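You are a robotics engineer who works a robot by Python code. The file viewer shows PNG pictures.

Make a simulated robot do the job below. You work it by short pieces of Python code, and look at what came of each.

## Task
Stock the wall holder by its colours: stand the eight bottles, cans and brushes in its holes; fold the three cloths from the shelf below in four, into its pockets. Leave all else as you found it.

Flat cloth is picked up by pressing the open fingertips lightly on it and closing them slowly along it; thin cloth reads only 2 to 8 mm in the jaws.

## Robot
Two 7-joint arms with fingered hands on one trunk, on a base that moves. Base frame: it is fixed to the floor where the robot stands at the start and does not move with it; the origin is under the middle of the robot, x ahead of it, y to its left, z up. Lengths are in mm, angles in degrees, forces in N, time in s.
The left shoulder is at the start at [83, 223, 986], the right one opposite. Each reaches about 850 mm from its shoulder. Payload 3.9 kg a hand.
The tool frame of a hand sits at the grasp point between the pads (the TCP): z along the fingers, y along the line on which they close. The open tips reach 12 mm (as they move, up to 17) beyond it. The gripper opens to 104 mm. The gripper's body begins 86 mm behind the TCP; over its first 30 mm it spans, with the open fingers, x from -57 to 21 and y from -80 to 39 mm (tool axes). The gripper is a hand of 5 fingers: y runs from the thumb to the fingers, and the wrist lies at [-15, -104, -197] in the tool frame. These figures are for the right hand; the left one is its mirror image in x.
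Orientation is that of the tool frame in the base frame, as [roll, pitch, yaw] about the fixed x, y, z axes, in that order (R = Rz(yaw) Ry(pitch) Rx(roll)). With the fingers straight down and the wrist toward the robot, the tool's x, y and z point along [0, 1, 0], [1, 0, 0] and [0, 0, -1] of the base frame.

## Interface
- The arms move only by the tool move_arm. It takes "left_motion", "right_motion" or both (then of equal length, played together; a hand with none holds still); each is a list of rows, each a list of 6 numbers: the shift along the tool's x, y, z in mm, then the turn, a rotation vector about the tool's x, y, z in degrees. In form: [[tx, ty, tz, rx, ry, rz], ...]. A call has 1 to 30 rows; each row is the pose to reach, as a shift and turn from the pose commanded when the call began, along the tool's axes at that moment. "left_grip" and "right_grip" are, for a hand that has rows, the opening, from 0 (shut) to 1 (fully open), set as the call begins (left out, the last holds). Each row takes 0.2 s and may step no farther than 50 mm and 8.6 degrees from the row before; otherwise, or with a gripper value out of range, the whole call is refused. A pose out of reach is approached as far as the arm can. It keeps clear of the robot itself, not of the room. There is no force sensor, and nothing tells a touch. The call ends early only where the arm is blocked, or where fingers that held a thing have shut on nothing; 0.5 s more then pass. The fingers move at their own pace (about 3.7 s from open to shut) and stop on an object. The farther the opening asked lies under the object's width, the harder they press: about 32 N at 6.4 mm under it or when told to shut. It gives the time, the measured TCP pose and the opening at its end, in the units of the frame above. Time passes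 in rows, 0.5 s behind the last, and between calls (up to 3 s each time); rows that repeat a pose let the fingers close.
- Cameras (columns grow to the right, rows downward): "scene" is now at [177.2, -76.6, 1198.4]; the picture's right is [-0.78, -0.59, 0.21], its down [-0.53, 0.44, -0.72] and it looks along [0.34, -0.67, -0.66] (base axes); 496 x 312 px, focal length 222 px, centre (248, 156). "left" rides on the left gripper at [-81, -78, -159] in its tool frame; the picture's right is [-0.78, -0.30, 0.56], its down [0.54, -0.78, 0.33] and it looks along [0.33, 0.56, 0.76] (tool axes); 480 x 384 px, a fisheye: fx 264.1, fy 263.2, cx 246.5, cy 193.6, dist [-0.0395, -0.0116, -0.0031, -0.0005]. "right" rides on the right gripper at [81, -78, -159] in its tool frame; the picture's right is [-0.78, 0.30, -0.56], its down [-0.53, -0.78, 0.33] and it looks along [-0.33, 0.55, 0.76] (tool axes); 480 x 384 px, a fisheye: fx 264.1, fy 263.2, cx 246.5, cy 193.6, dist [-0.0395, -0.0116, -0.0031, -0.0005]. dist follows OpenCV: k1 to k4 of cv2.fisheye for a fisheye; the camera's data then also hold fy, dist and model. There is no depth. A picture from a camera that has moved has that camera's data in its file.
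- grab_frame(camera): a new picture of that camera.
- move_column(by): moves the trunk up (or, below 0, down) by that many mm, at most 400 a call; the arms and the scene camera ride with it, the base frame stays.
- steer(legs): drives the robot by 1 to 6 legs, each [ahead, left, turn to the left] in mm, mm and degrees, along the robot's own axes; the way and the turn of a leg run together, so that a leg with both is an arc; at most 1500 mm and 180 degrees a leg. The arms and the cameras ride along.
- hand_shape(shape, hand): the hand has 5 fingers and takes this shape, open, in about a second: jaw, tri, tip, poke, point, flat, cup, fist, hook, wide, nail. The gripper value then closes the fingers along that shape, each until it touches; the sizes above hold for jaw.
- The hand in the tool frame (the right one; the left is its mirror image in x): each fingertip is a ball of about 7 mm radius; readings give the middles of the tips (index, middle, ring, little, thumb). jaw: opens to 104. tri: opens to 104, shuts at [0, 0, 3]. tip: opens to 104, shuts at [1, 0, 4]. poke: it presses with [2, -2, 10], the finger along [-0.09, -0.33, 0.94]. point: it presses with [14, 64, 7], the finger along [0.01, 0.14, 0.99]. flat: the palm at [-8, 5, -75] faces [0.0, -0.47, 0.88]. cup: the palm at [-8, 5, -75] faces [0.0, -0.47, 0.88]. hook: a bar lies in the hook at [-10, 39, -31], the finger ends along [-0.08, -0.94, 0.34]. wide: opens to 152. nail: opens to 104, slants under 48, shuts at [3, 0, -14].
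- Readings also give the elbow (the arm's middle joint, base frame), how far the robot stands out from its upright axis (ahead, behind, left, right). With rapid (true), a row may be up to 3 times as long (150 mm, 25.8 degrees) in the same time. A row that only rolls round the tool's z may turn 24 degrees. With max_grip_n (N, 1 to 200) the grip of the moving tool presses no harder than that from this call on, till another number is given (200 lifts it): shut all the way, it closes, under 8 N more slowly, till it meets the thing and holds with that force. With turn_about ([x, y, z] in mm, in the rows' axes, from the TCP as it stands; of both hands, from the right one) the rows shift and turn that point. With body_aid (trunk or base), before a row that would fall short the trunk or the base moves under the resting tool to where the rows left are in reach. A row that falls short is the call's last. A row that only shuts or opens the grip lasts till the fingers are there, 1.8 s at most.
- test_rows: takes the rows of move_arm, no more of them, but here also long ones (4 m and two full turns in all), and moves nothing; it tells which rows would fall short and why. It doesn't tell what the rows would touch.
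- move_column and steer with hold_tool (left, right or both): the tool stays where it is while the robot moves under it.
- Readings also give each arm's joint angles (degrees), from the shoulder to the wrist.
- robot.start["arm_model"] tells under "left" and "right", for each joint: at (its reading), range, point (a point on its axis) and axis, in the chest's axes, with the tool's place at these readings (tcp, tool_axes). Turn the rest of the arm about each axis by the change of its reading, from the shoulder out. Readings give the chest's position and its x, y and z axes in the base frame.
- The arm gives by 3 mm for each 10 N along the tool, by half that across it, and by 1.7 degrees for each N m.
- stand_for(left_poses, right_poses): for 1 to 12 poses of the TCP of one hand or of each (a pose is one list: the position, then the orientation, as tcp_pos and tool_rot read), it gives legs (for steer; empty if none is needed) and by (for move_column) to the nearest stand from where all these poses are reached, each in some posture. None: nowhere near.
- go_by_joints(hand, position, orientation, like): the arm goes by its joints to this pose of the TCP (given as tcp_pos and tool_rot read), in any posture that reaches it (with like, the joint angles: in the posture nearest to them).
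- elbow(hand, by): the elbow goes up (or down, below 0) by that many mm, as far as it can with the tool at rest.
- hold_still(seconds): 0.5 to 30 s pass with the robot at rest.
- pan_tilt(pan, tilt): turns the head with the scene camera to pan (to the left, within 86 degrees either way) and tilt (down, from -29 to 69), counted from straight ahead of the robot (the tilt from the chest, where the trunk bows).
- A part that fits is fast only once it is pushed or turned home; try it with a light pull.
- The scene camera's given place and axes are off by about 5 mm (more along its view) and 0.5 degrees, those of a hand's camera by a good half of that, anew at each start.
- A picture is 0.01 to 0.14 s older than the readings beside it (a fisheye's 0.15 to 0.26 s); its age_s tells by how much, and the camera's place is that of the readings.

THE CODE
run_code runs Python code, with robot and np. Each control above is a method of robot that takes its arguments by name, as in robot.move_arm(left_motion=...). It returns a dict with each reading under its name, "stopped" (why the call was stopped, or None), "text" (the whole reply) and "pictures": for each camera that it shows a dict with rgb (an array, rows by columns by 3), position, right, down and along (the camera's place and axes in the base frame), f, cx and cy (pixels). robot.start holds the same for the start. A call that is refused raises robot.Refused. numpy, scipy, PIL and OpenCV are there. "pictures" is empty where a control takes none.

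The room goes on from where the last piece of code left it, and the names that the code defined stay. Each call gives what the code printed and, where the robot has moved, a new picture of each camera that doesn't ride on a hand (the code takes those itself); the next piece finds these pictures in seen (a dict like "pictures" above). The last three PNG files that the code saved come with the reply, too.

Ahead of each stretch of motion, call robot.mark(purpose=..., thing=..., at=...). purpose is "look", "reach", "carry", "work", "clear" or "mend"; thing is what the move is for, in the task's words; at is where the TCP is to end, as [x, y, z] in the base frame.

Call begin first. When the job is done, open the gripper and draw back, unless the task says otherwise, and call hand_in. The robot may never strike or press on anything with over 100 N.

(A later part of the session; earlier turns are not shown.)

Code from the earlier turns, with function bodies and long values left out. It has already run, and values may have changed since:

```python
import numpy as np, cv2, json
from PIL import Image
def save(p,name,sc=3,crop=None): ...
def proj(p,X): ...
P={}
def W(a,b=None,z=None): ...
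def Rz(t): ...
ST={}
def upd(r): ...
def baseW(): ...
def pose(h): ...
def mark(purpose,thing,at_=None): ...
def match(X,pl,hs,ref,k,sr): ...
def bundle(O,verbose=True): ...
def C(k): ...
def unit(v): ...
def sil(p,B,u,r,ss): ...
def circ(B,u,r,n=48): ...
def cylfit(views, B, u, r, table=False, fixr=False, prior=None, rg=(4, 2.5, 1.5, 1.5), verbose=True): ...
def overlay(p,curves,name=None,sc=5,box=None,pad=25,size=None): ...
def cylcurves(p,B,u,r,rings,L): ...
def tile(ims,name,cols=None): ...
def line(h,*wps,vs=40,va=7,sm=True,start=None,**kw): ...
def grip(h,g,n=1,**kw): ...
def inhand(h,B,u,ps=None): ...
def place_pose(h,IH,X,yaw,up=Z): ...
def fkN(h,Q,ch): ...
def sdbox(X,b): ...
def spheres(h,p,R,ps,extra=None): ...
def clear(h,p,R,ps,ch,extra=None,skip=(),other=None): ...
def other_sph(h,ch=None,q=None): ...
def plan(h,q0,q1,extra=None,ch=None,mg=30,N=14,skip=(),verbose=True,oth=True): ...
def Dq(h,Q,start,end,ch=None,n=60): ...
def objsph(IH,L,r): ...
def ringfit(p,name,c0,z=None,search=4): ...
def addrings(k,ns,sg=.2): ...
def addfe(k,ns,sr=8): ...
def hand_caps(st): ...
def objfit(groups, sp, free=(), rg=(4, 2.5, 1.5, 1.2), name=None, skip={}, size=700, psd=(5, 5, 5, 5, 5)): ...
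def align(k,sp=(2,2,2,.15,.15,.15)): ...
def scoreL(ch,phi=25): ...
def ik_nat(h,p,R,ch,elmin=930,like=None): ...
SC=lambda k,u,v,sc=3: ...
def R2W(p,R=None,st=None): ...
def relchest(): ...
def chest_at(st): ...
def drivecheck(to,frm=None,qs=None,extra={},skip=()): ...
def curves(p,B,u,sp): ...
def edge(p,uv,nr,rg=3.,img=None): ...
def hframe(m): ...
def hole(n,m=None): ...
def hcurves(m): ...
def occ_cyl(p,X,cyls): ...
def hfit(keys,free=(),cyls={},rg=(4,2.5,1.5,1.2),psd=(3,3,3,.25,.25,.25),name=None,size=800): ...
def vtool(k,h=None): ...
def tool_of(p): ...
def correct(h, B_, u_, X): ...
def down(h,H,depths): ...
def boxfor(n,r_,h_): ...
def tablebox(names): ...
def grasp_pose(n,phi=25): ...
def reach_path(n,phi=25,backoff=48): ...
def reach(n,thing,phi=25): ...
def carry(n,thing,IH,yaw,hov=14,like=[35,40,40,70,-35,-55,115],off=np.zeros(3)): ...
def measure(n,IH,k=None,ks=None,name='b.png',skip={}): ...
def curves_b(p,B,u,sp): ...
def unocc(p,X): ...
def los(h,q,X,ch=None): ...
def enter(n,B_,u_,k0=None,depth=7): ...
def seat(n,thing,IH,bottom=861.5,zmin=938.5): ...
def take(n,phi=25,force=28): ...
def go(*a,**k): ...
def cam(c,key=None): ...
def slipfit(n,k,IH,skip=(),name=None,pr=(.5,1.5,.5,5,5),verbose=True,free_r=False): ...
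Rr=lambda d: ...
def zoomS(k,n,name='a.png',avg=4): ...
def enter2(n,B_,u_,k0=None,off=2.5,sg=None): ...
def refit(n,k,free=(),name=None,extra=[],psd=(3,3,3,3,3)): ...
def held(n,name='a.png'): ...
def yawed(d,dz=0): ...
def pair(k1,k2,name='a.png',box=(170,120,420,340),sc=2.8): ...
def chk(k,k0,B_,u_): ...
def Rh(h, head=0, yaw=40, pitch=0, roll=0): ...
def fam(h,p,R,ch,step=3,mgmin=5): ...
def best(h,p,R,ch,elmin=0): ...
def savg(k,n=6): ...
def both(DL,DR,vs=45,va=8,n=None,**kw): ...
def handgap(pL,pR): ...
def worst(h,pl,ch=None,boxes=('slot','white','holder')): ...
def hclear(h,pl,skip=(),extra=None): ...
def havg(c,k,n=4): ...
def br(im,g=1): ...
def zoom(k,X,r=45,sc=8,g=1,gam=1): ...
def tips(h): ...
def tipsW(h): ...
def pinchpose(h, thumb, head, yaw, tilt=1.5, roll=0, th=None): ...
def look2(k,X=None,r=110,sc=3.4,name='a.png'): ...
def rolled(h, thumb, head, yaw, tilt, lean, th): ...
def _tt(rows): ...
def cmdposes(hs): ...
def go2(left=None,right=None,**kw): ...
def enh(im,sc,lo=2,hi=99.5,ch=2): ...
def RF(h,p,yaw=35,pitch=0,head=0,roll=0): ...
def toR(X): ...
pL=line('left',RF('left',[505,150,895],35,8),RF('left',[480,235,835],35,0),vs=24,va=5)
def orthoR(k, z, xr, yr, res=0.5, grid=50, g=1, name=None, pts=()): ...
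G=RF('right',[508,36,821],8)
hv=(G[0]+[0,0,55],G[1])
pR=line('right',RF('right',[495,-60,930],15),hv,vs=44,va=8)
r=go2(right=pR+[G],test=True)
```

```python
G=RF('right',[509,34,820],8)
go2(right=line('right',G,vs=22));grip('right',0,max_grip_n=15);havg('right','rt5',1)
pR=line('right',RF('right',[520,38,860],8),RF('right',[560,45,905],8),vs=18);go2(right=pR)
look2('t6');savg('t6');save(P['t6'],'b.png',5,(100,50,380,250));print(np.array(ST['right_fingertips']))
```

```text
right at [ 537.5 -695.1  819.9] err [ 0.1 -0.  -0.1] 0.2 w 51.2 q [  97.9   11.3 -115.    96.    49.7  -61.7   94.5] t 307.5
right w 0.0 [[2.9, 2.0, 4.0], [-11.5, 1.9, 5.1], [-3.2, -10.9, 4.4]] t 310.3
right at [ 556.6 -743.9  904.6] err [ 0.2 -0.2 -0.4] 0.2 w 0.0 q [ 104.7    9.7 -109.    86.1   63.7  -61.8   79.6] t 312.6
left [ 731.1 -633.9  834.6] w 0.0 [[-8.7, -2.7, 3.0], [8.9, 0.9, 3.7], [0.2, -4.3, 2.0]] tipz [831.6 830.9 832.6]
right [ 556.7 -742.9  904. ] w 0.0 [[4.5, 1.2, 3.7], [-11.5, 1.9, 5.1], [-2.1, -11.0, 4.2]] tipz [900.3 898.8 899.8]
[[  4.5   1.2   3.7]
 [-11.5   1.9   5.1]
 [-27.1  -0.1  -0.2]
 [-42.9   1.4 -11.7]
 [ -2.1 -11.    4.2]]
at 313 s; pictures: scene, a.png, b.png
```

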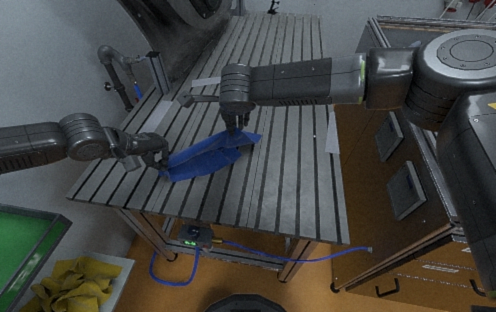

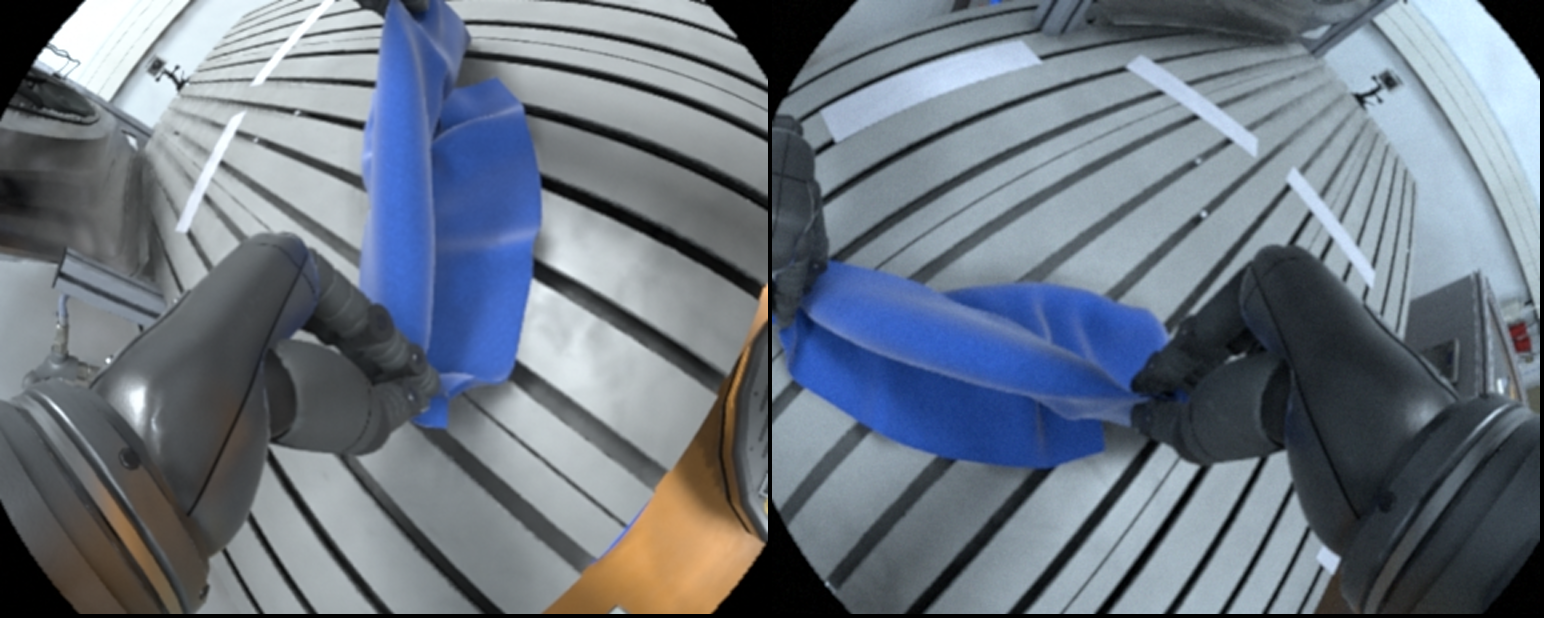

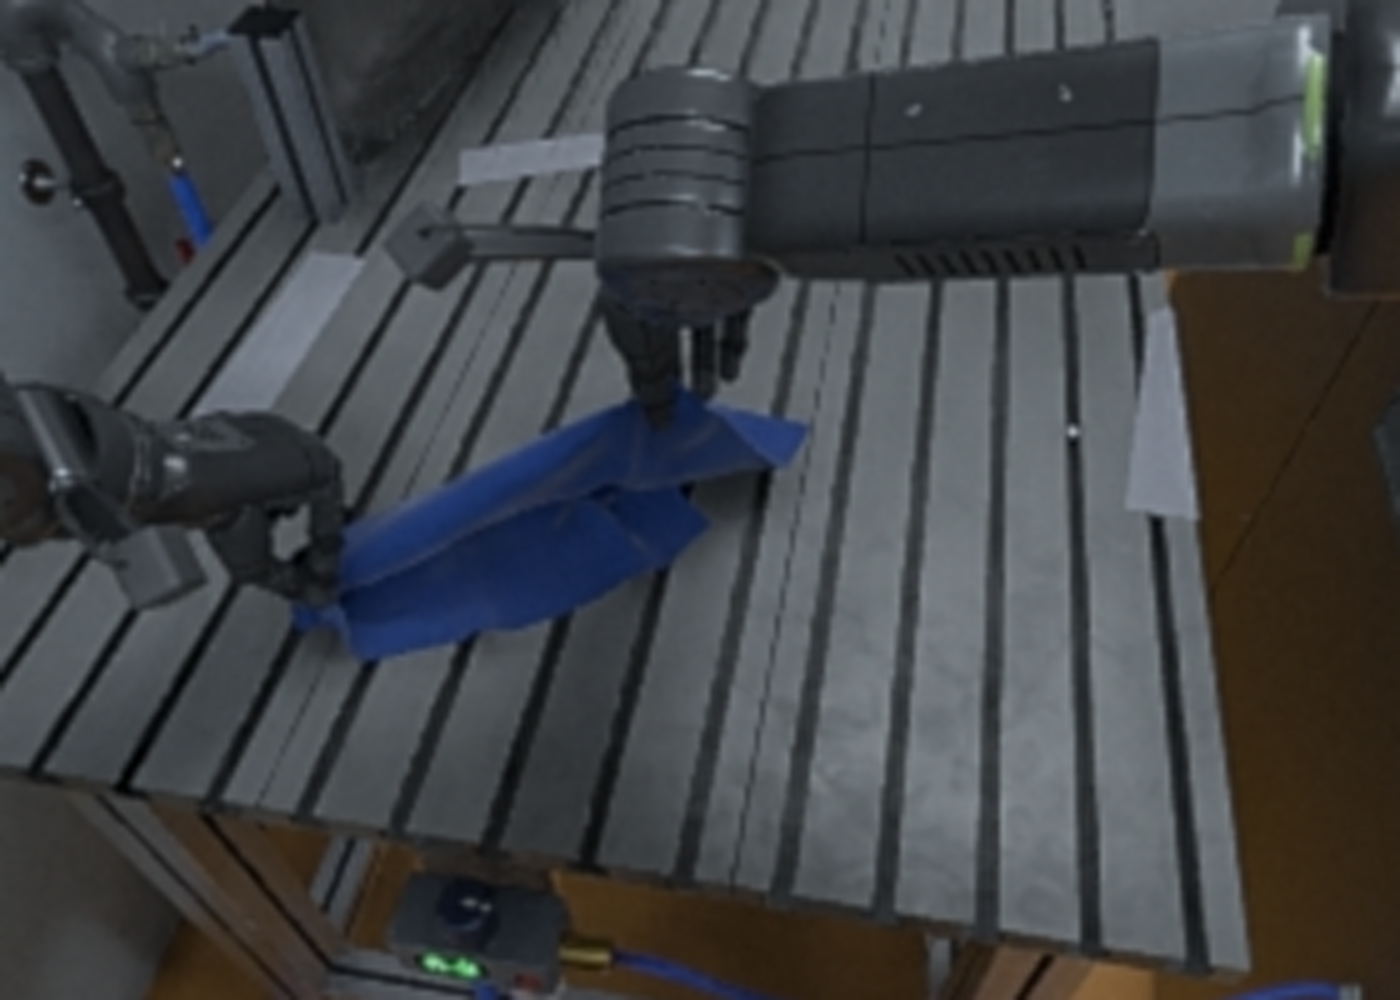

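```python
tile([orthoR(k,800,(450,680),(-70,160),.3,20,g=g) for k,g in(('lt6',1),('rt6',1.6))],'a.png',2)
tile([enh(P['lt6']['rgb'][0:130,225:350],6)//3*2,enh(P['rt6']['rgb'][220:310,130:260],6)],'b.png',2)
```

```text
at 313 s; pictures: a.png, b.png
```

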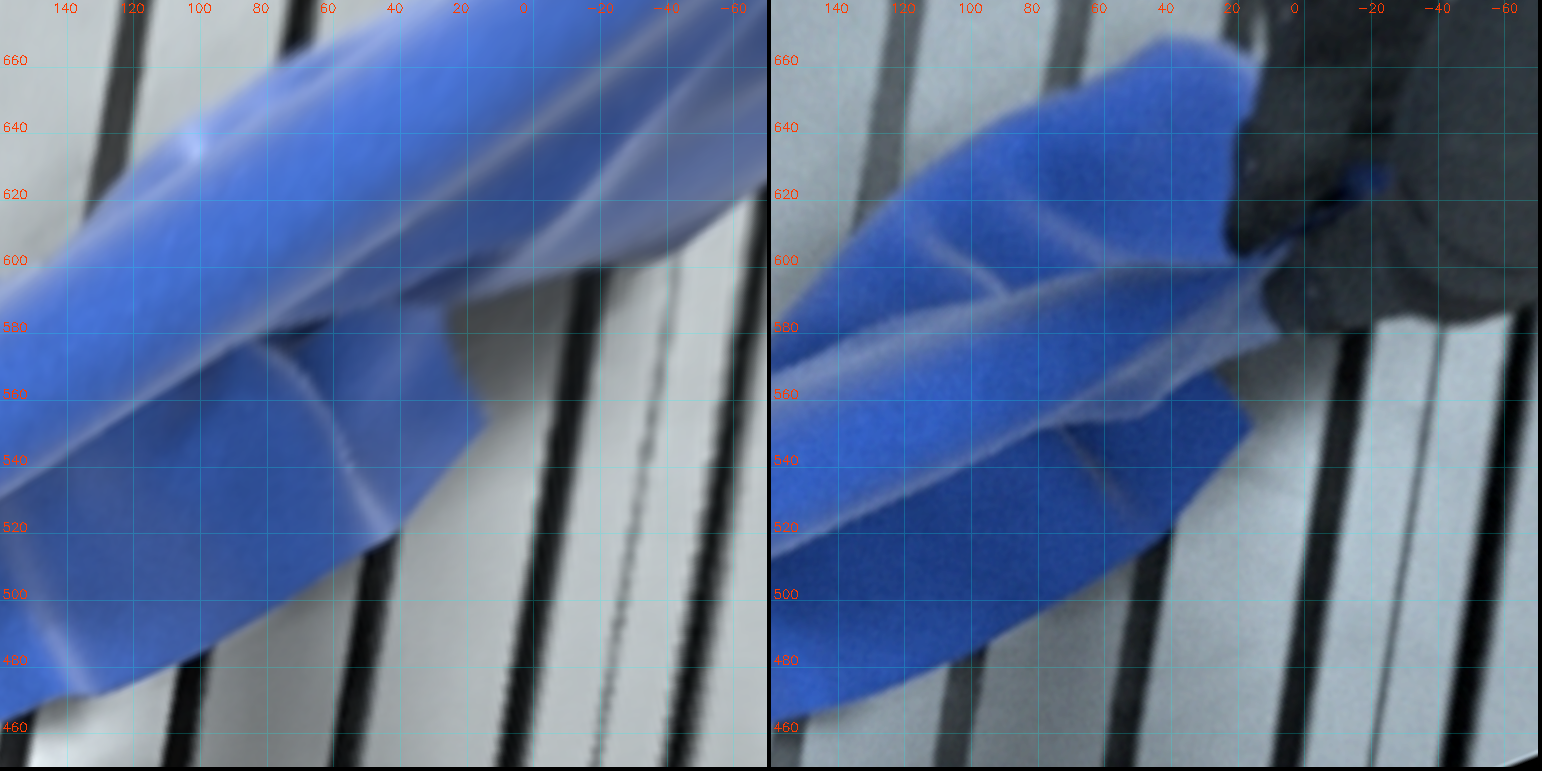

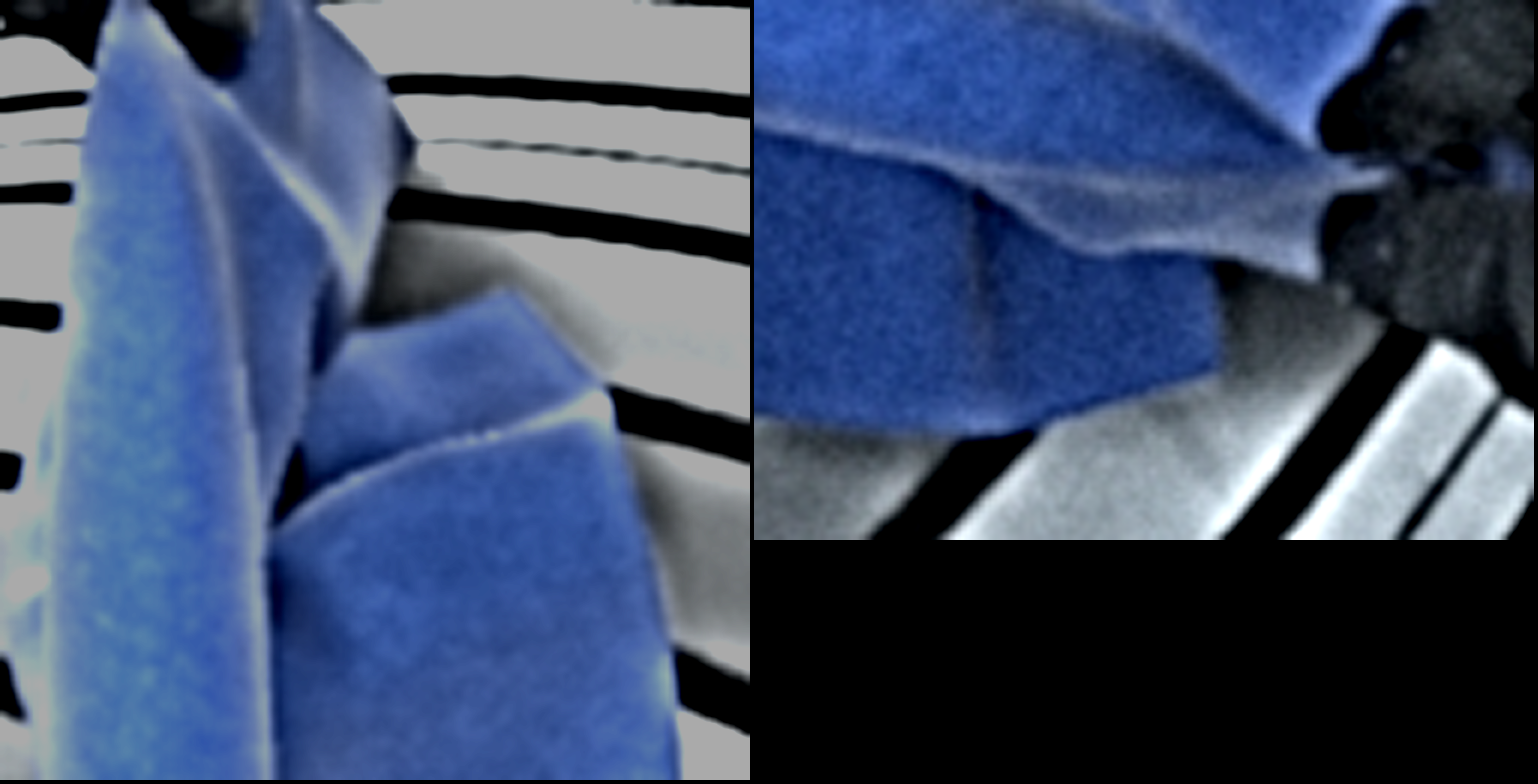

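```python
pR=line('right',RF('right',[625,70,890],15),RF('right',[660,88,838],25),vs=20);go2(right=pR)
havg('left','lt7',1);mark('clear','blue cloth');grip('right',.36)
G=RF('right',[552,50,810],82)
pR=line('right',RF('right',[650,75,880],35),RF('right',[600,55,885],60),(G[0]+[0,0,45],G[1]),vs=30,va=8);print(len(pR),handgap([pose('left')]*len(pR),pR))
r=go2(right=pR+[G],test=True)
if r['text'].startswith('every'):
    mark('reach','blue cloth',G[0]);go2(right=pR);look2('t8');print(np.array(ST['right_fingertips']))
    tile([orthoR(k,800,(450,700),(-60,170),.3,20,g=g) for k,g in(('lt8',1),('rt8',1.6))],'b.png',2)
```

```text
right at [ 614.6 -836.1  837.5] err [-0.2 -0.6 -0.5] 0.2 w 0.0 q [ 87.2  -4.8 -97.3  41.9  72.3 -46.7  30.1] t 315.7
right w 37.4 [[5.8, 25.5, 3.7], [-11.7, 26.3, 4.1], [0.2, -27.2, 2.7]] t 317.3
10 [103 122 144 148 138 126 113 104  99  97]
every row is in reach
right fingertips at the last pose, as now bent (base frame): [[302.0, -885.0, 806.0], [296.0, -901.0, 806.0], [291.0, -916.0, 810.0], [288.0, -932.0, 822.0], [249.0, -874.0, 807.0]]
right at [ 560.2 -735.2  855. ] err [ 0.2 -0.2 -0. ] 0.1 w 37.7 q [ 82.4  13.7 -83.6  65.6  99.5 -57.1 -37.4] t 319.6
left [ 731.1 -633.8  834.6] w 0.0 [[-7.9, -1.7, 1.8], [8.9, 0.9, 3.7], [0.2, -4.3, 2.0]] tipz [832.8 830.9 832.6]
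right [ 560.2 -734.9  854.8] w 37.7 [[5.8, 25.5, 3.7], [-11.7, 26.3, 4.1], [0.2, -27.2, 2.7]] tipz [851.1 850.7 852. ]
[[  5.8  25.5   3.7]
 [-11.7  26.3   4.1]
 [-27.2  26.2  -0.3]
 [-42.8  28.6 -12. ]
 [  0.2 -27.2   2.7]]
at 320 s; pictures: scene, a.png, b.png
```

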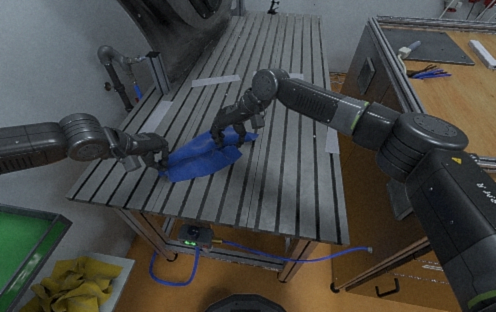

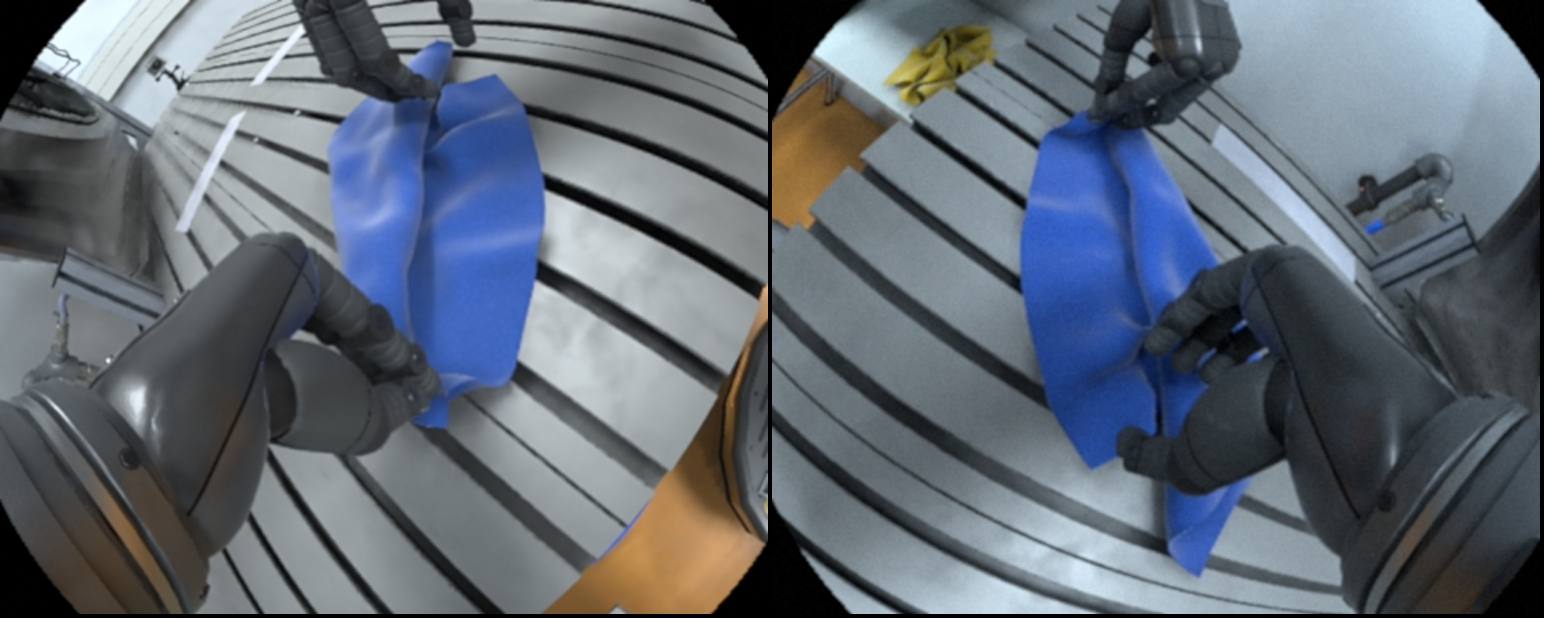

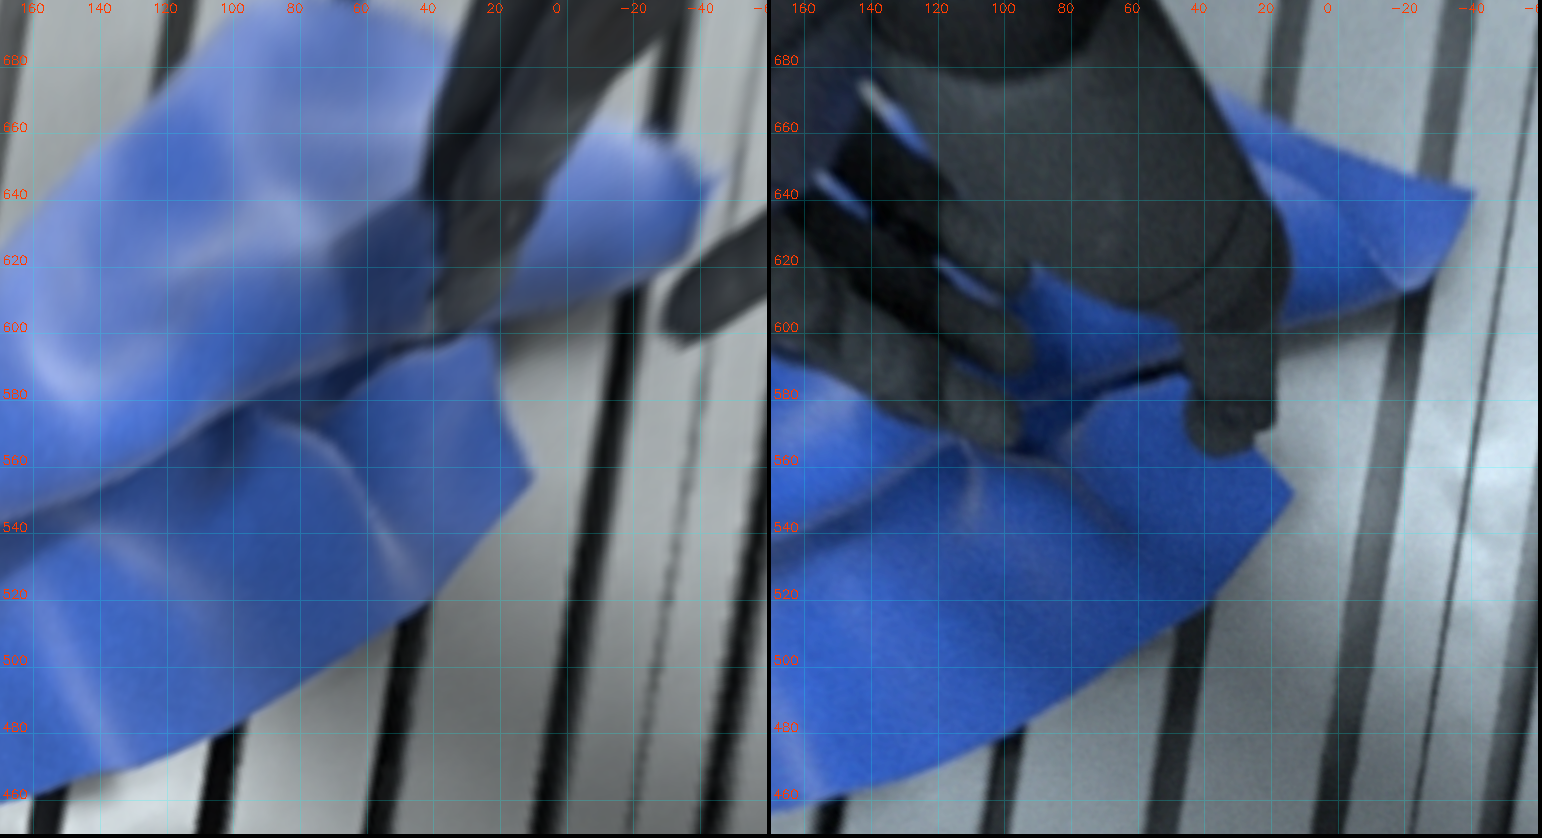

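```python
def PP(h,thumb,yaw,head=0,tilt=1.3,lean=0,th=None):
    # pinch pose from the thumb ball's place in the robot's frame
    th=np.array([0,-26.8,2.8]) if th is None else th
    return rolled(h,R2W(thumb),baseW()[2]+head,yaw,tilt,lean,th)
G=PP('right',[549,27,805.3],103)
pR=line('right',(G[0]+[0,0,16],G[1]),G,vs=14,va=7);r=go2(right=pR,test=True)
if r['text'].startswith('every'):
    go2(right=pR);havg('right','rt9',1);havg('left','lt9',1);print(tipsW('right')[:,2])
    go2(right=[(G[0]+[0,0,.5],G[1])]*9,rg=0,max_grip_n=15);havg('right','rt10',1);havg('left','lt10',1);print(tips('right').tolist())
    go2(right=line('right',(G[0]+[0,0,35],G[1]),vs=12));look2('t11')
    tile([zoom(k,G[0],45,5.5,g) for k,g in(('rt9',1.6),('rt10',1.6),('rt11',1.6),('lt9',1),('lt10',1),('lt11',1))],'b.png',3)
```

```text
every row is in reach
right fingertips at the last pose, as now bent (base frame): [[305.0, -867.0, 806.0], [306.0, -884.0, 806.0], [306.0, -900.0, 810.0], [309.0, -916.0, 822.0], [253.0, -875.0, 805.0]]
right at [ 561.8 -725.9  812.7] err [ 0.2 -0.4  4. ] 0.2 w 38.5 q [ 77.    6.  -78.7  48.9 106.7 -69.  -69.4] t 321.3
[809.4 809.  809.1]
right at [ 561.9 -726.4  811.6] err [ 0.3 -0.8  2.4] 0.2 w 0.0 q [ 76.9   6.  -78.6  48.8 106.7 -69.  -69.5] t 325.2
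[[7.0, 1.6, 3.9], [-10.0, -0.8, 3.5], [0.2, -3.9, 2.0]]
right at [ 561.3 -726.2  843.6] err [-0.3 -0.6 -0.1] 0.3 w 0.0 q [ 80.4   7.5 -79.4  52.3 108.5 -70.1 -66.1] t 326.9
left [ 731.3 -633.9  834.8] w 0.0 [[-7.4, -1.6, 3.5], [8.9, 0.9, 3.7], [0.2, -4.3, 2.0]] tipz [831.3 831.1 832.8]
right [ 561.3 -726.2  843.4] w 0.0 [[7.6, 4.1, 4.5], [-11.4, 1.8, 2.7], [-1.4, -4.1, 1.7]] tipz [839.  840.7 841.6]
at 327 s; pictures: scene, a.png, b.png
```

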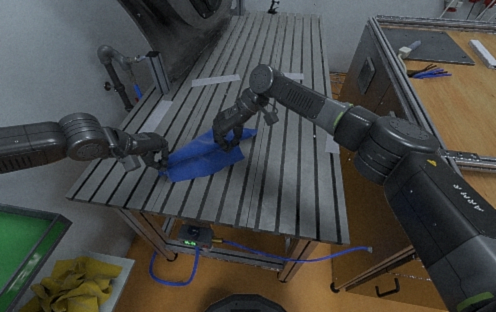

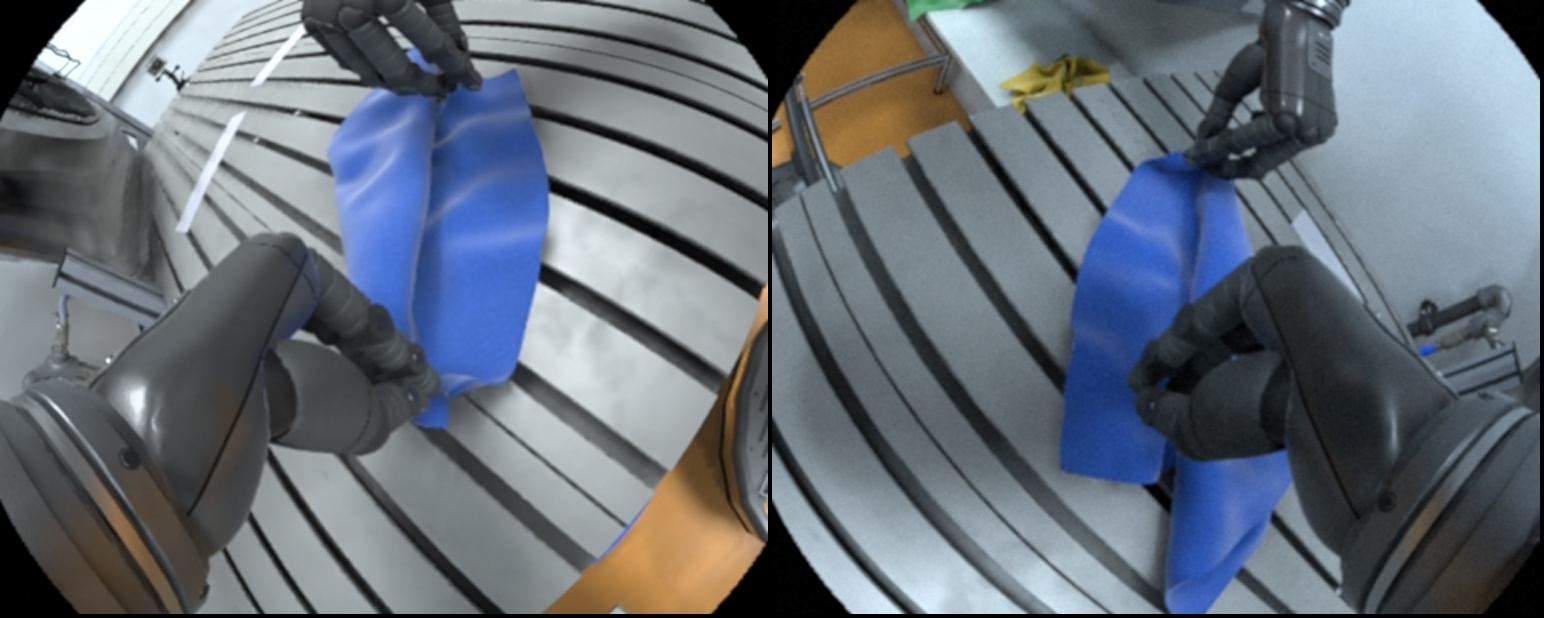

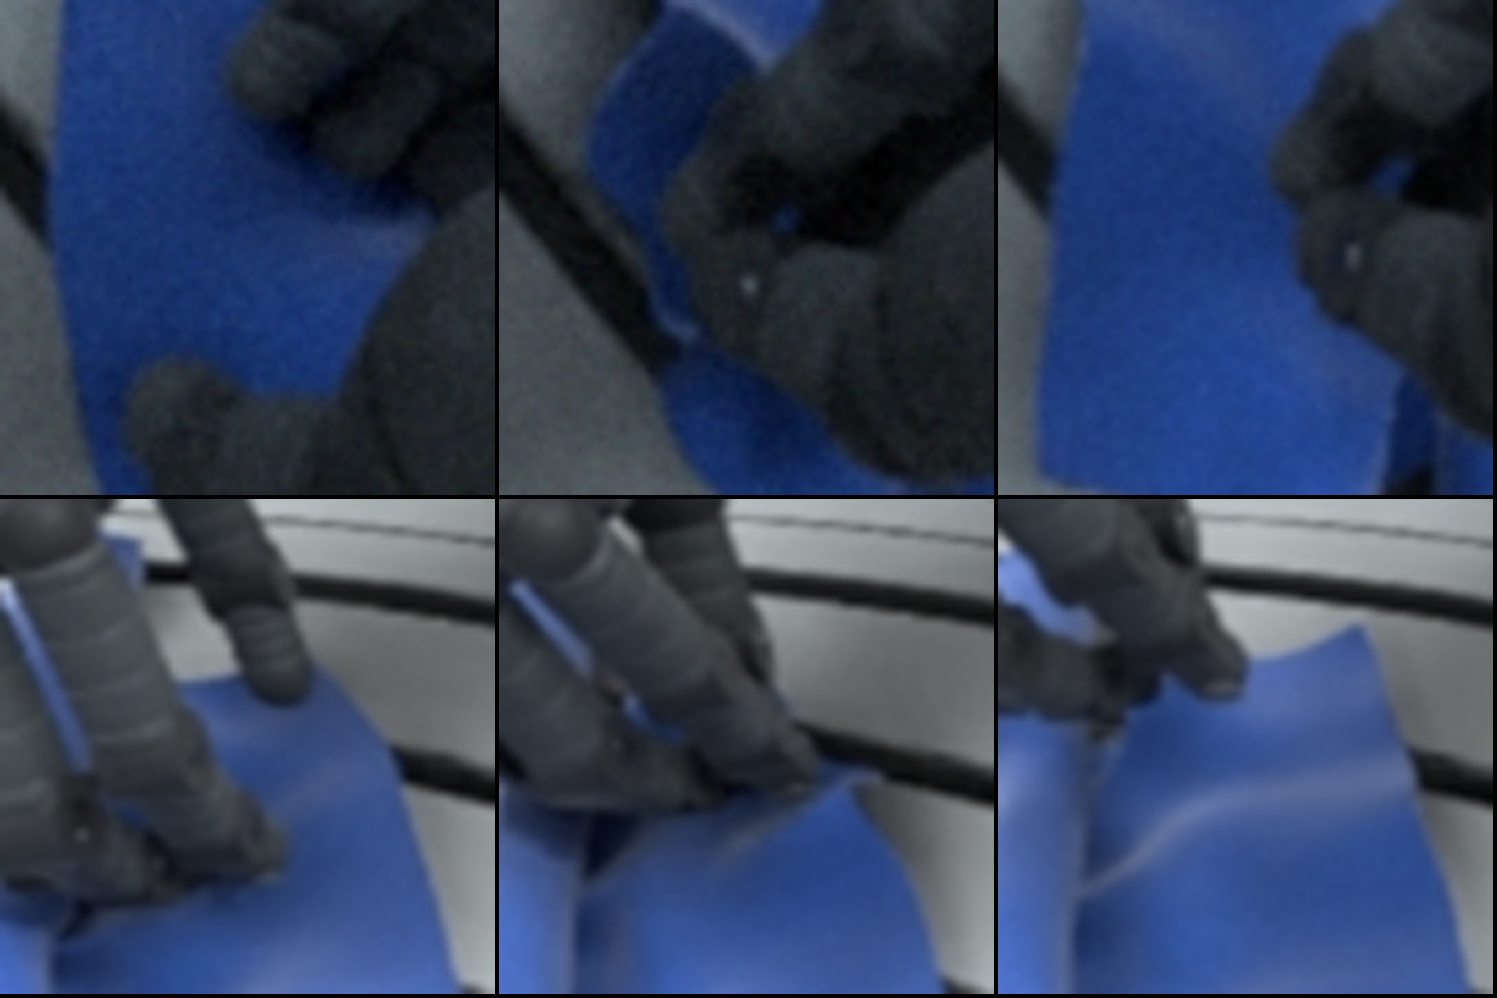

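```python
tile([orthoR(k,800,(480,620),(-20,130),.29,20,g=g) for k,g in(('rt9',1.9),('rt10',1.9),('rt11',1.9),('lt9',1),('lt10',1),('lt11',1))],'a.png',3)
tile([zoom('rt10',G[0],50,8,2.2,.8),zoom('lt10',G[0],30,13,1.2,.8)],'b.png',2)
```

```text
at 327 s; pictures: a.png, b.png
```

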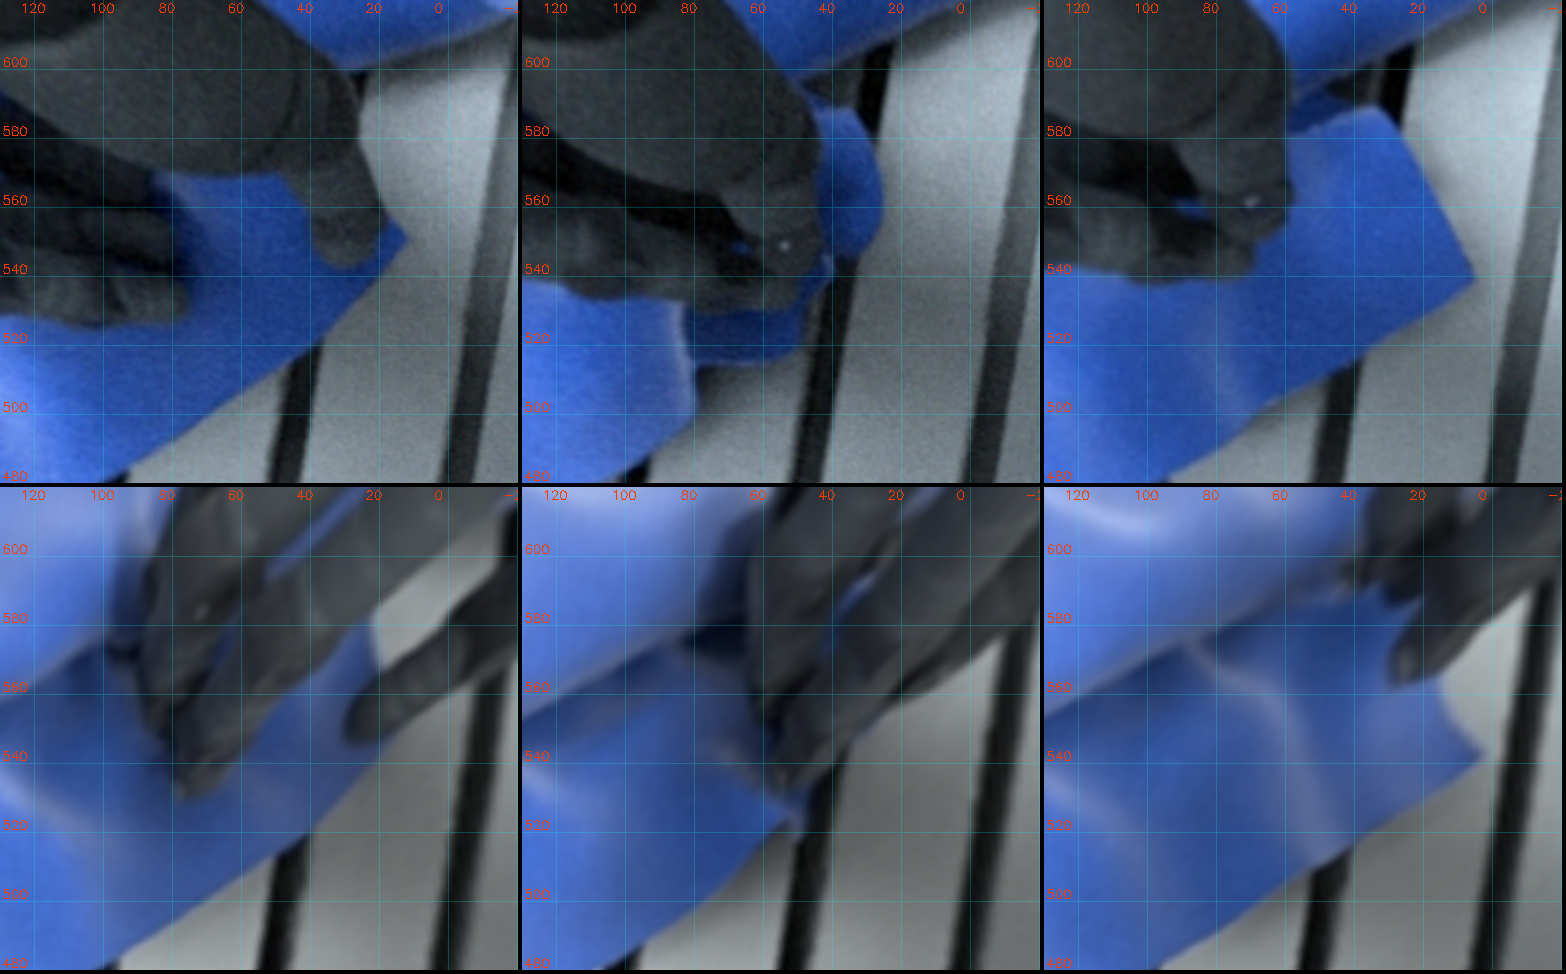

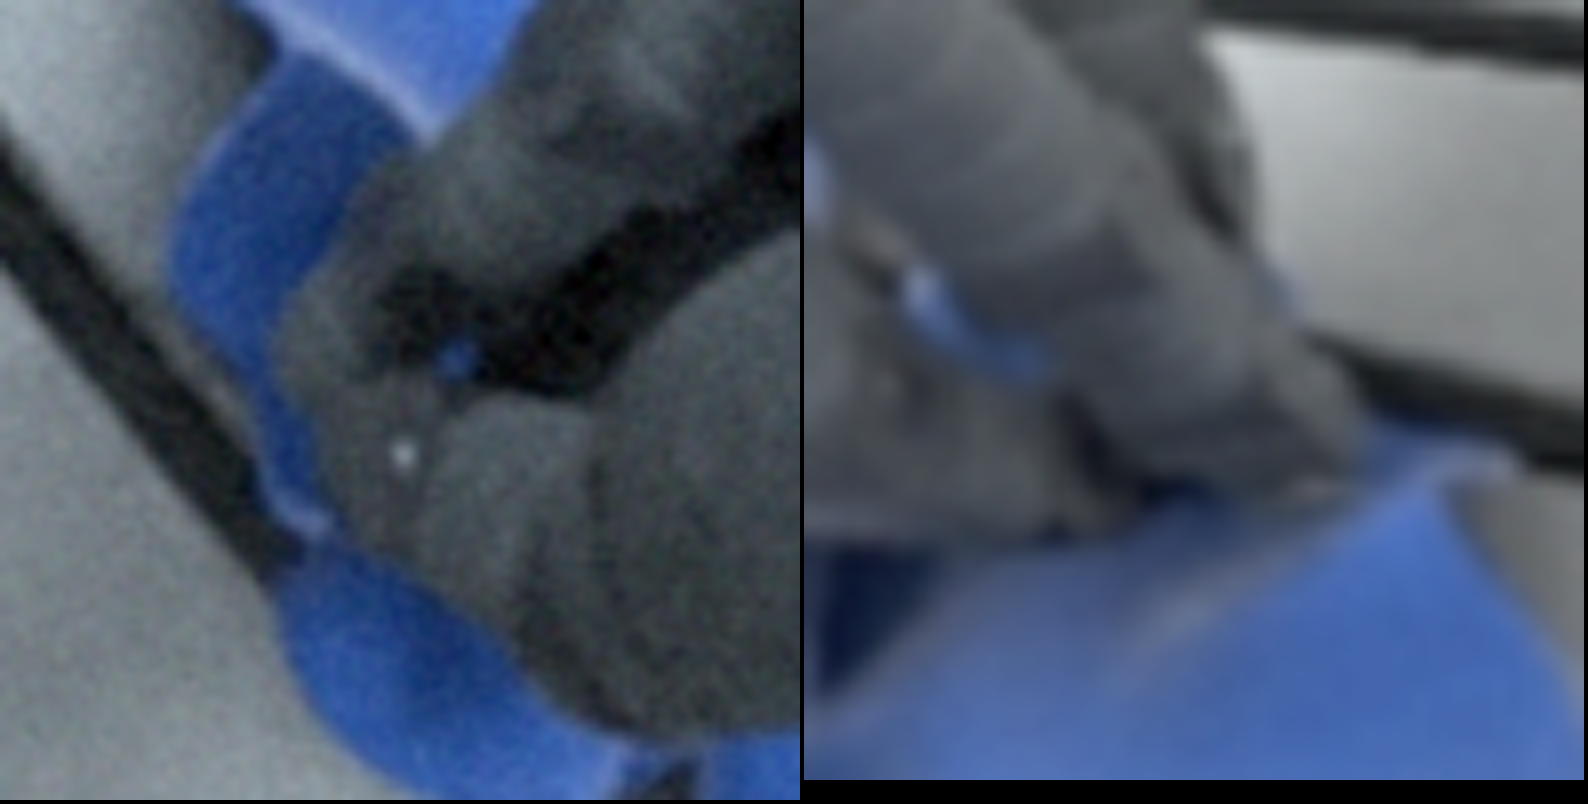

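```python
th55=np.array([0,-35.8,3.])
G=PP('right',[543,25,803.6],108,tilt=.2,th=th55)
mark('mend','blue cloth',G[0]);grip('right',.53)
pR=line('right',(G[0]+[0,0,20],G[1]),G,vs=12,va=7);r=go2(right=pR,test=True)
if r['text'].startswith('every'):
    go2(right=pR);havg('right','rt12',1);havg('left','lt12',1);print(tipsW('right')[:,2],tips('right').tolist())
    grip('right',.25,max_grip_n=15);havg('right','rt13',1);havg('left','lt13',1);print(tipsW('right')[:,2],pose('right')[0])
    tile([zoom(k,G[0],r_,s_,g) for k,g,r_,s_ in(('rt12',1.9,70,5),('rt13',1.9,70,5),('lt12',1,44,8),('lt13',1,44,8))],'b.png',2)
```

```text
right w 53.8 [[6.5, 34.2, 3.4], [-11.2, 35.1, 4.8], [1.1, -34.5, 3.3]] t 328.0
every row is in reach
right fingertips at the last pose, as now bent (base frame): [[320.0, -853.0, 802.0], [324.0, -870.0, 802.0], [326.0, -887.0, 806.0], [329.0, -901.0, 818.0], [253.0, -868.0, 803.0]]
right at [ 565.7 -713.6  811.6] err [-0.1  0.2  4.9] 0.4 w 54.9 q [ 77.7   4.8 -80.1  49.3 106.9 -71.1 -71.6] t 329.7
[808.1 806.7 808.8] [[6.5, 34.2, 3.4], [-11.2, 35.1, 4.8], [0.3, -36.4, 2.8]]
right w 21.3 [[5.9, 12.8, 3.2], [-10.5, 15.3, 2.2], [0.2, -9.4, 0.3]] t 331.3
[807.6 808.7 810.3] [ 568.1 -713.2  810.7]
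at 332 s; pictures: scene, b.png
```

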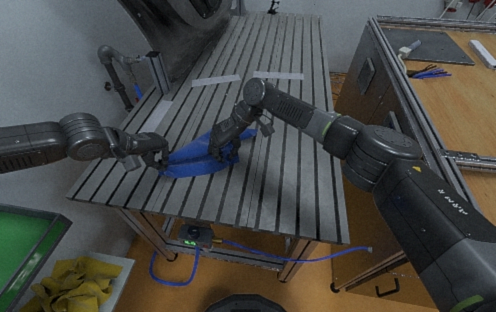

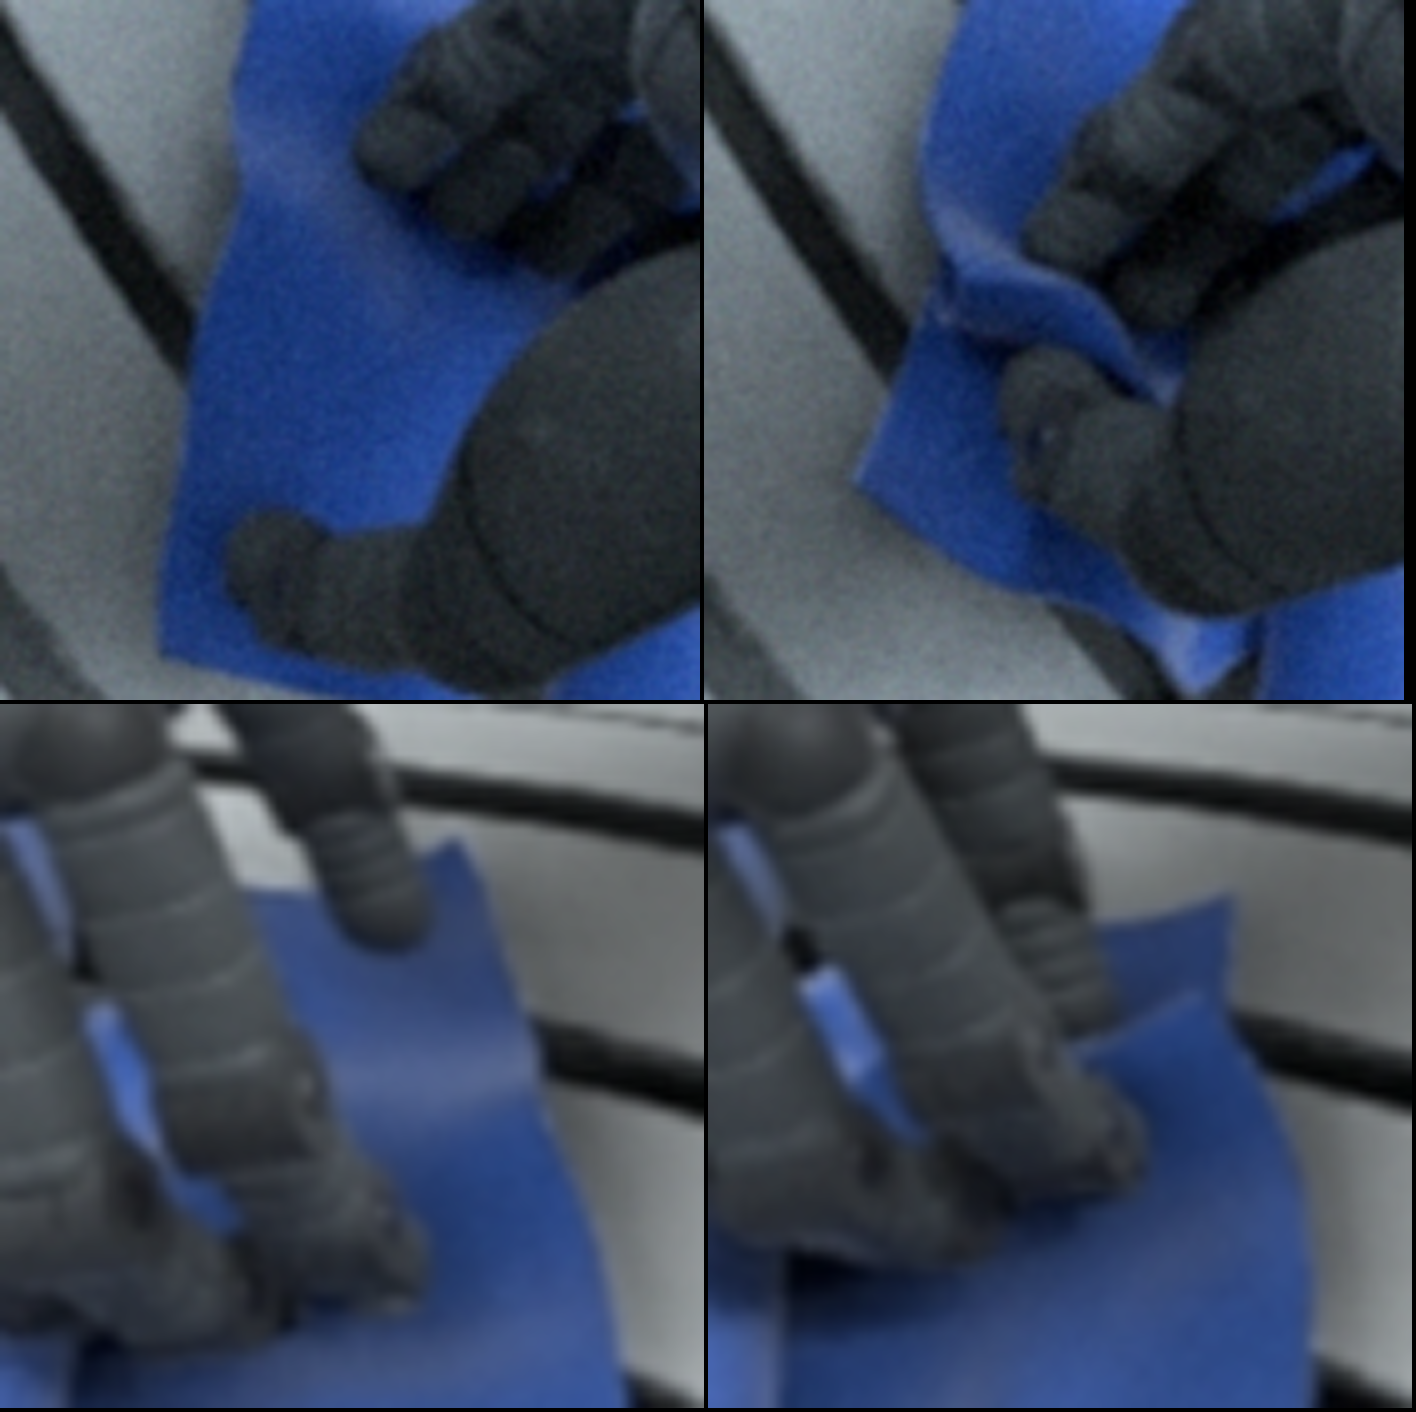

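```python
go2(right=[(G[0]+[0,0,3],G[1])]*5,rg=0,max_grip_n=15);havg('right','rt14',1);print(tips('right').tolist())
go2(right=line('right',(G[0]+[0,0,40],G[1]),vs=12));look2('t15')
tile([zoom(k,G[0]+[0,0,z],r_,s_,g) for k,g,r_,s_,z in(('rt14',1.9,60,5,0),('rt15',1.9,60,5,35))],'b.png',2)
```

```text
right at [ 568.3 -712.9  813.2] err [2.6 0.8 3.5] 0.2 w 4.9 q [ 77.7   4.7 -79.8  49.3 107.1 -71.1 -71.6] t 333.1
[[6.6, 9.9, 4.2], [-10.8, 7.4, 3.0], [0.7, -3.8, -0.1]]
right at [ 565.8 -713.4  846.4] err [ 0.1  0.3 -0.3] 0.3 w 0.3 q [ 80.8   6.2 -80.1  52.4 108.8 -72.6 -68.8] t 334.7
left [ 730.9 -634.   834.8] w 0.0 [[-7.4, -1.6, 3.5], [8.9, 0.9, 3.7], [0.2, -4.3, 2.0]] tipz [831.3 831.1 832.8]
right [ 565.9 -713.6  846.1] w 0.3 [[5.9, 9.7, 4.5], [-10.2, 4.8, 3.8], [-0.8, -4.1, 1.1]] tipz [841.7 842.3 845. ]
at 336 s; pictures: scene, a.png, b.png
```

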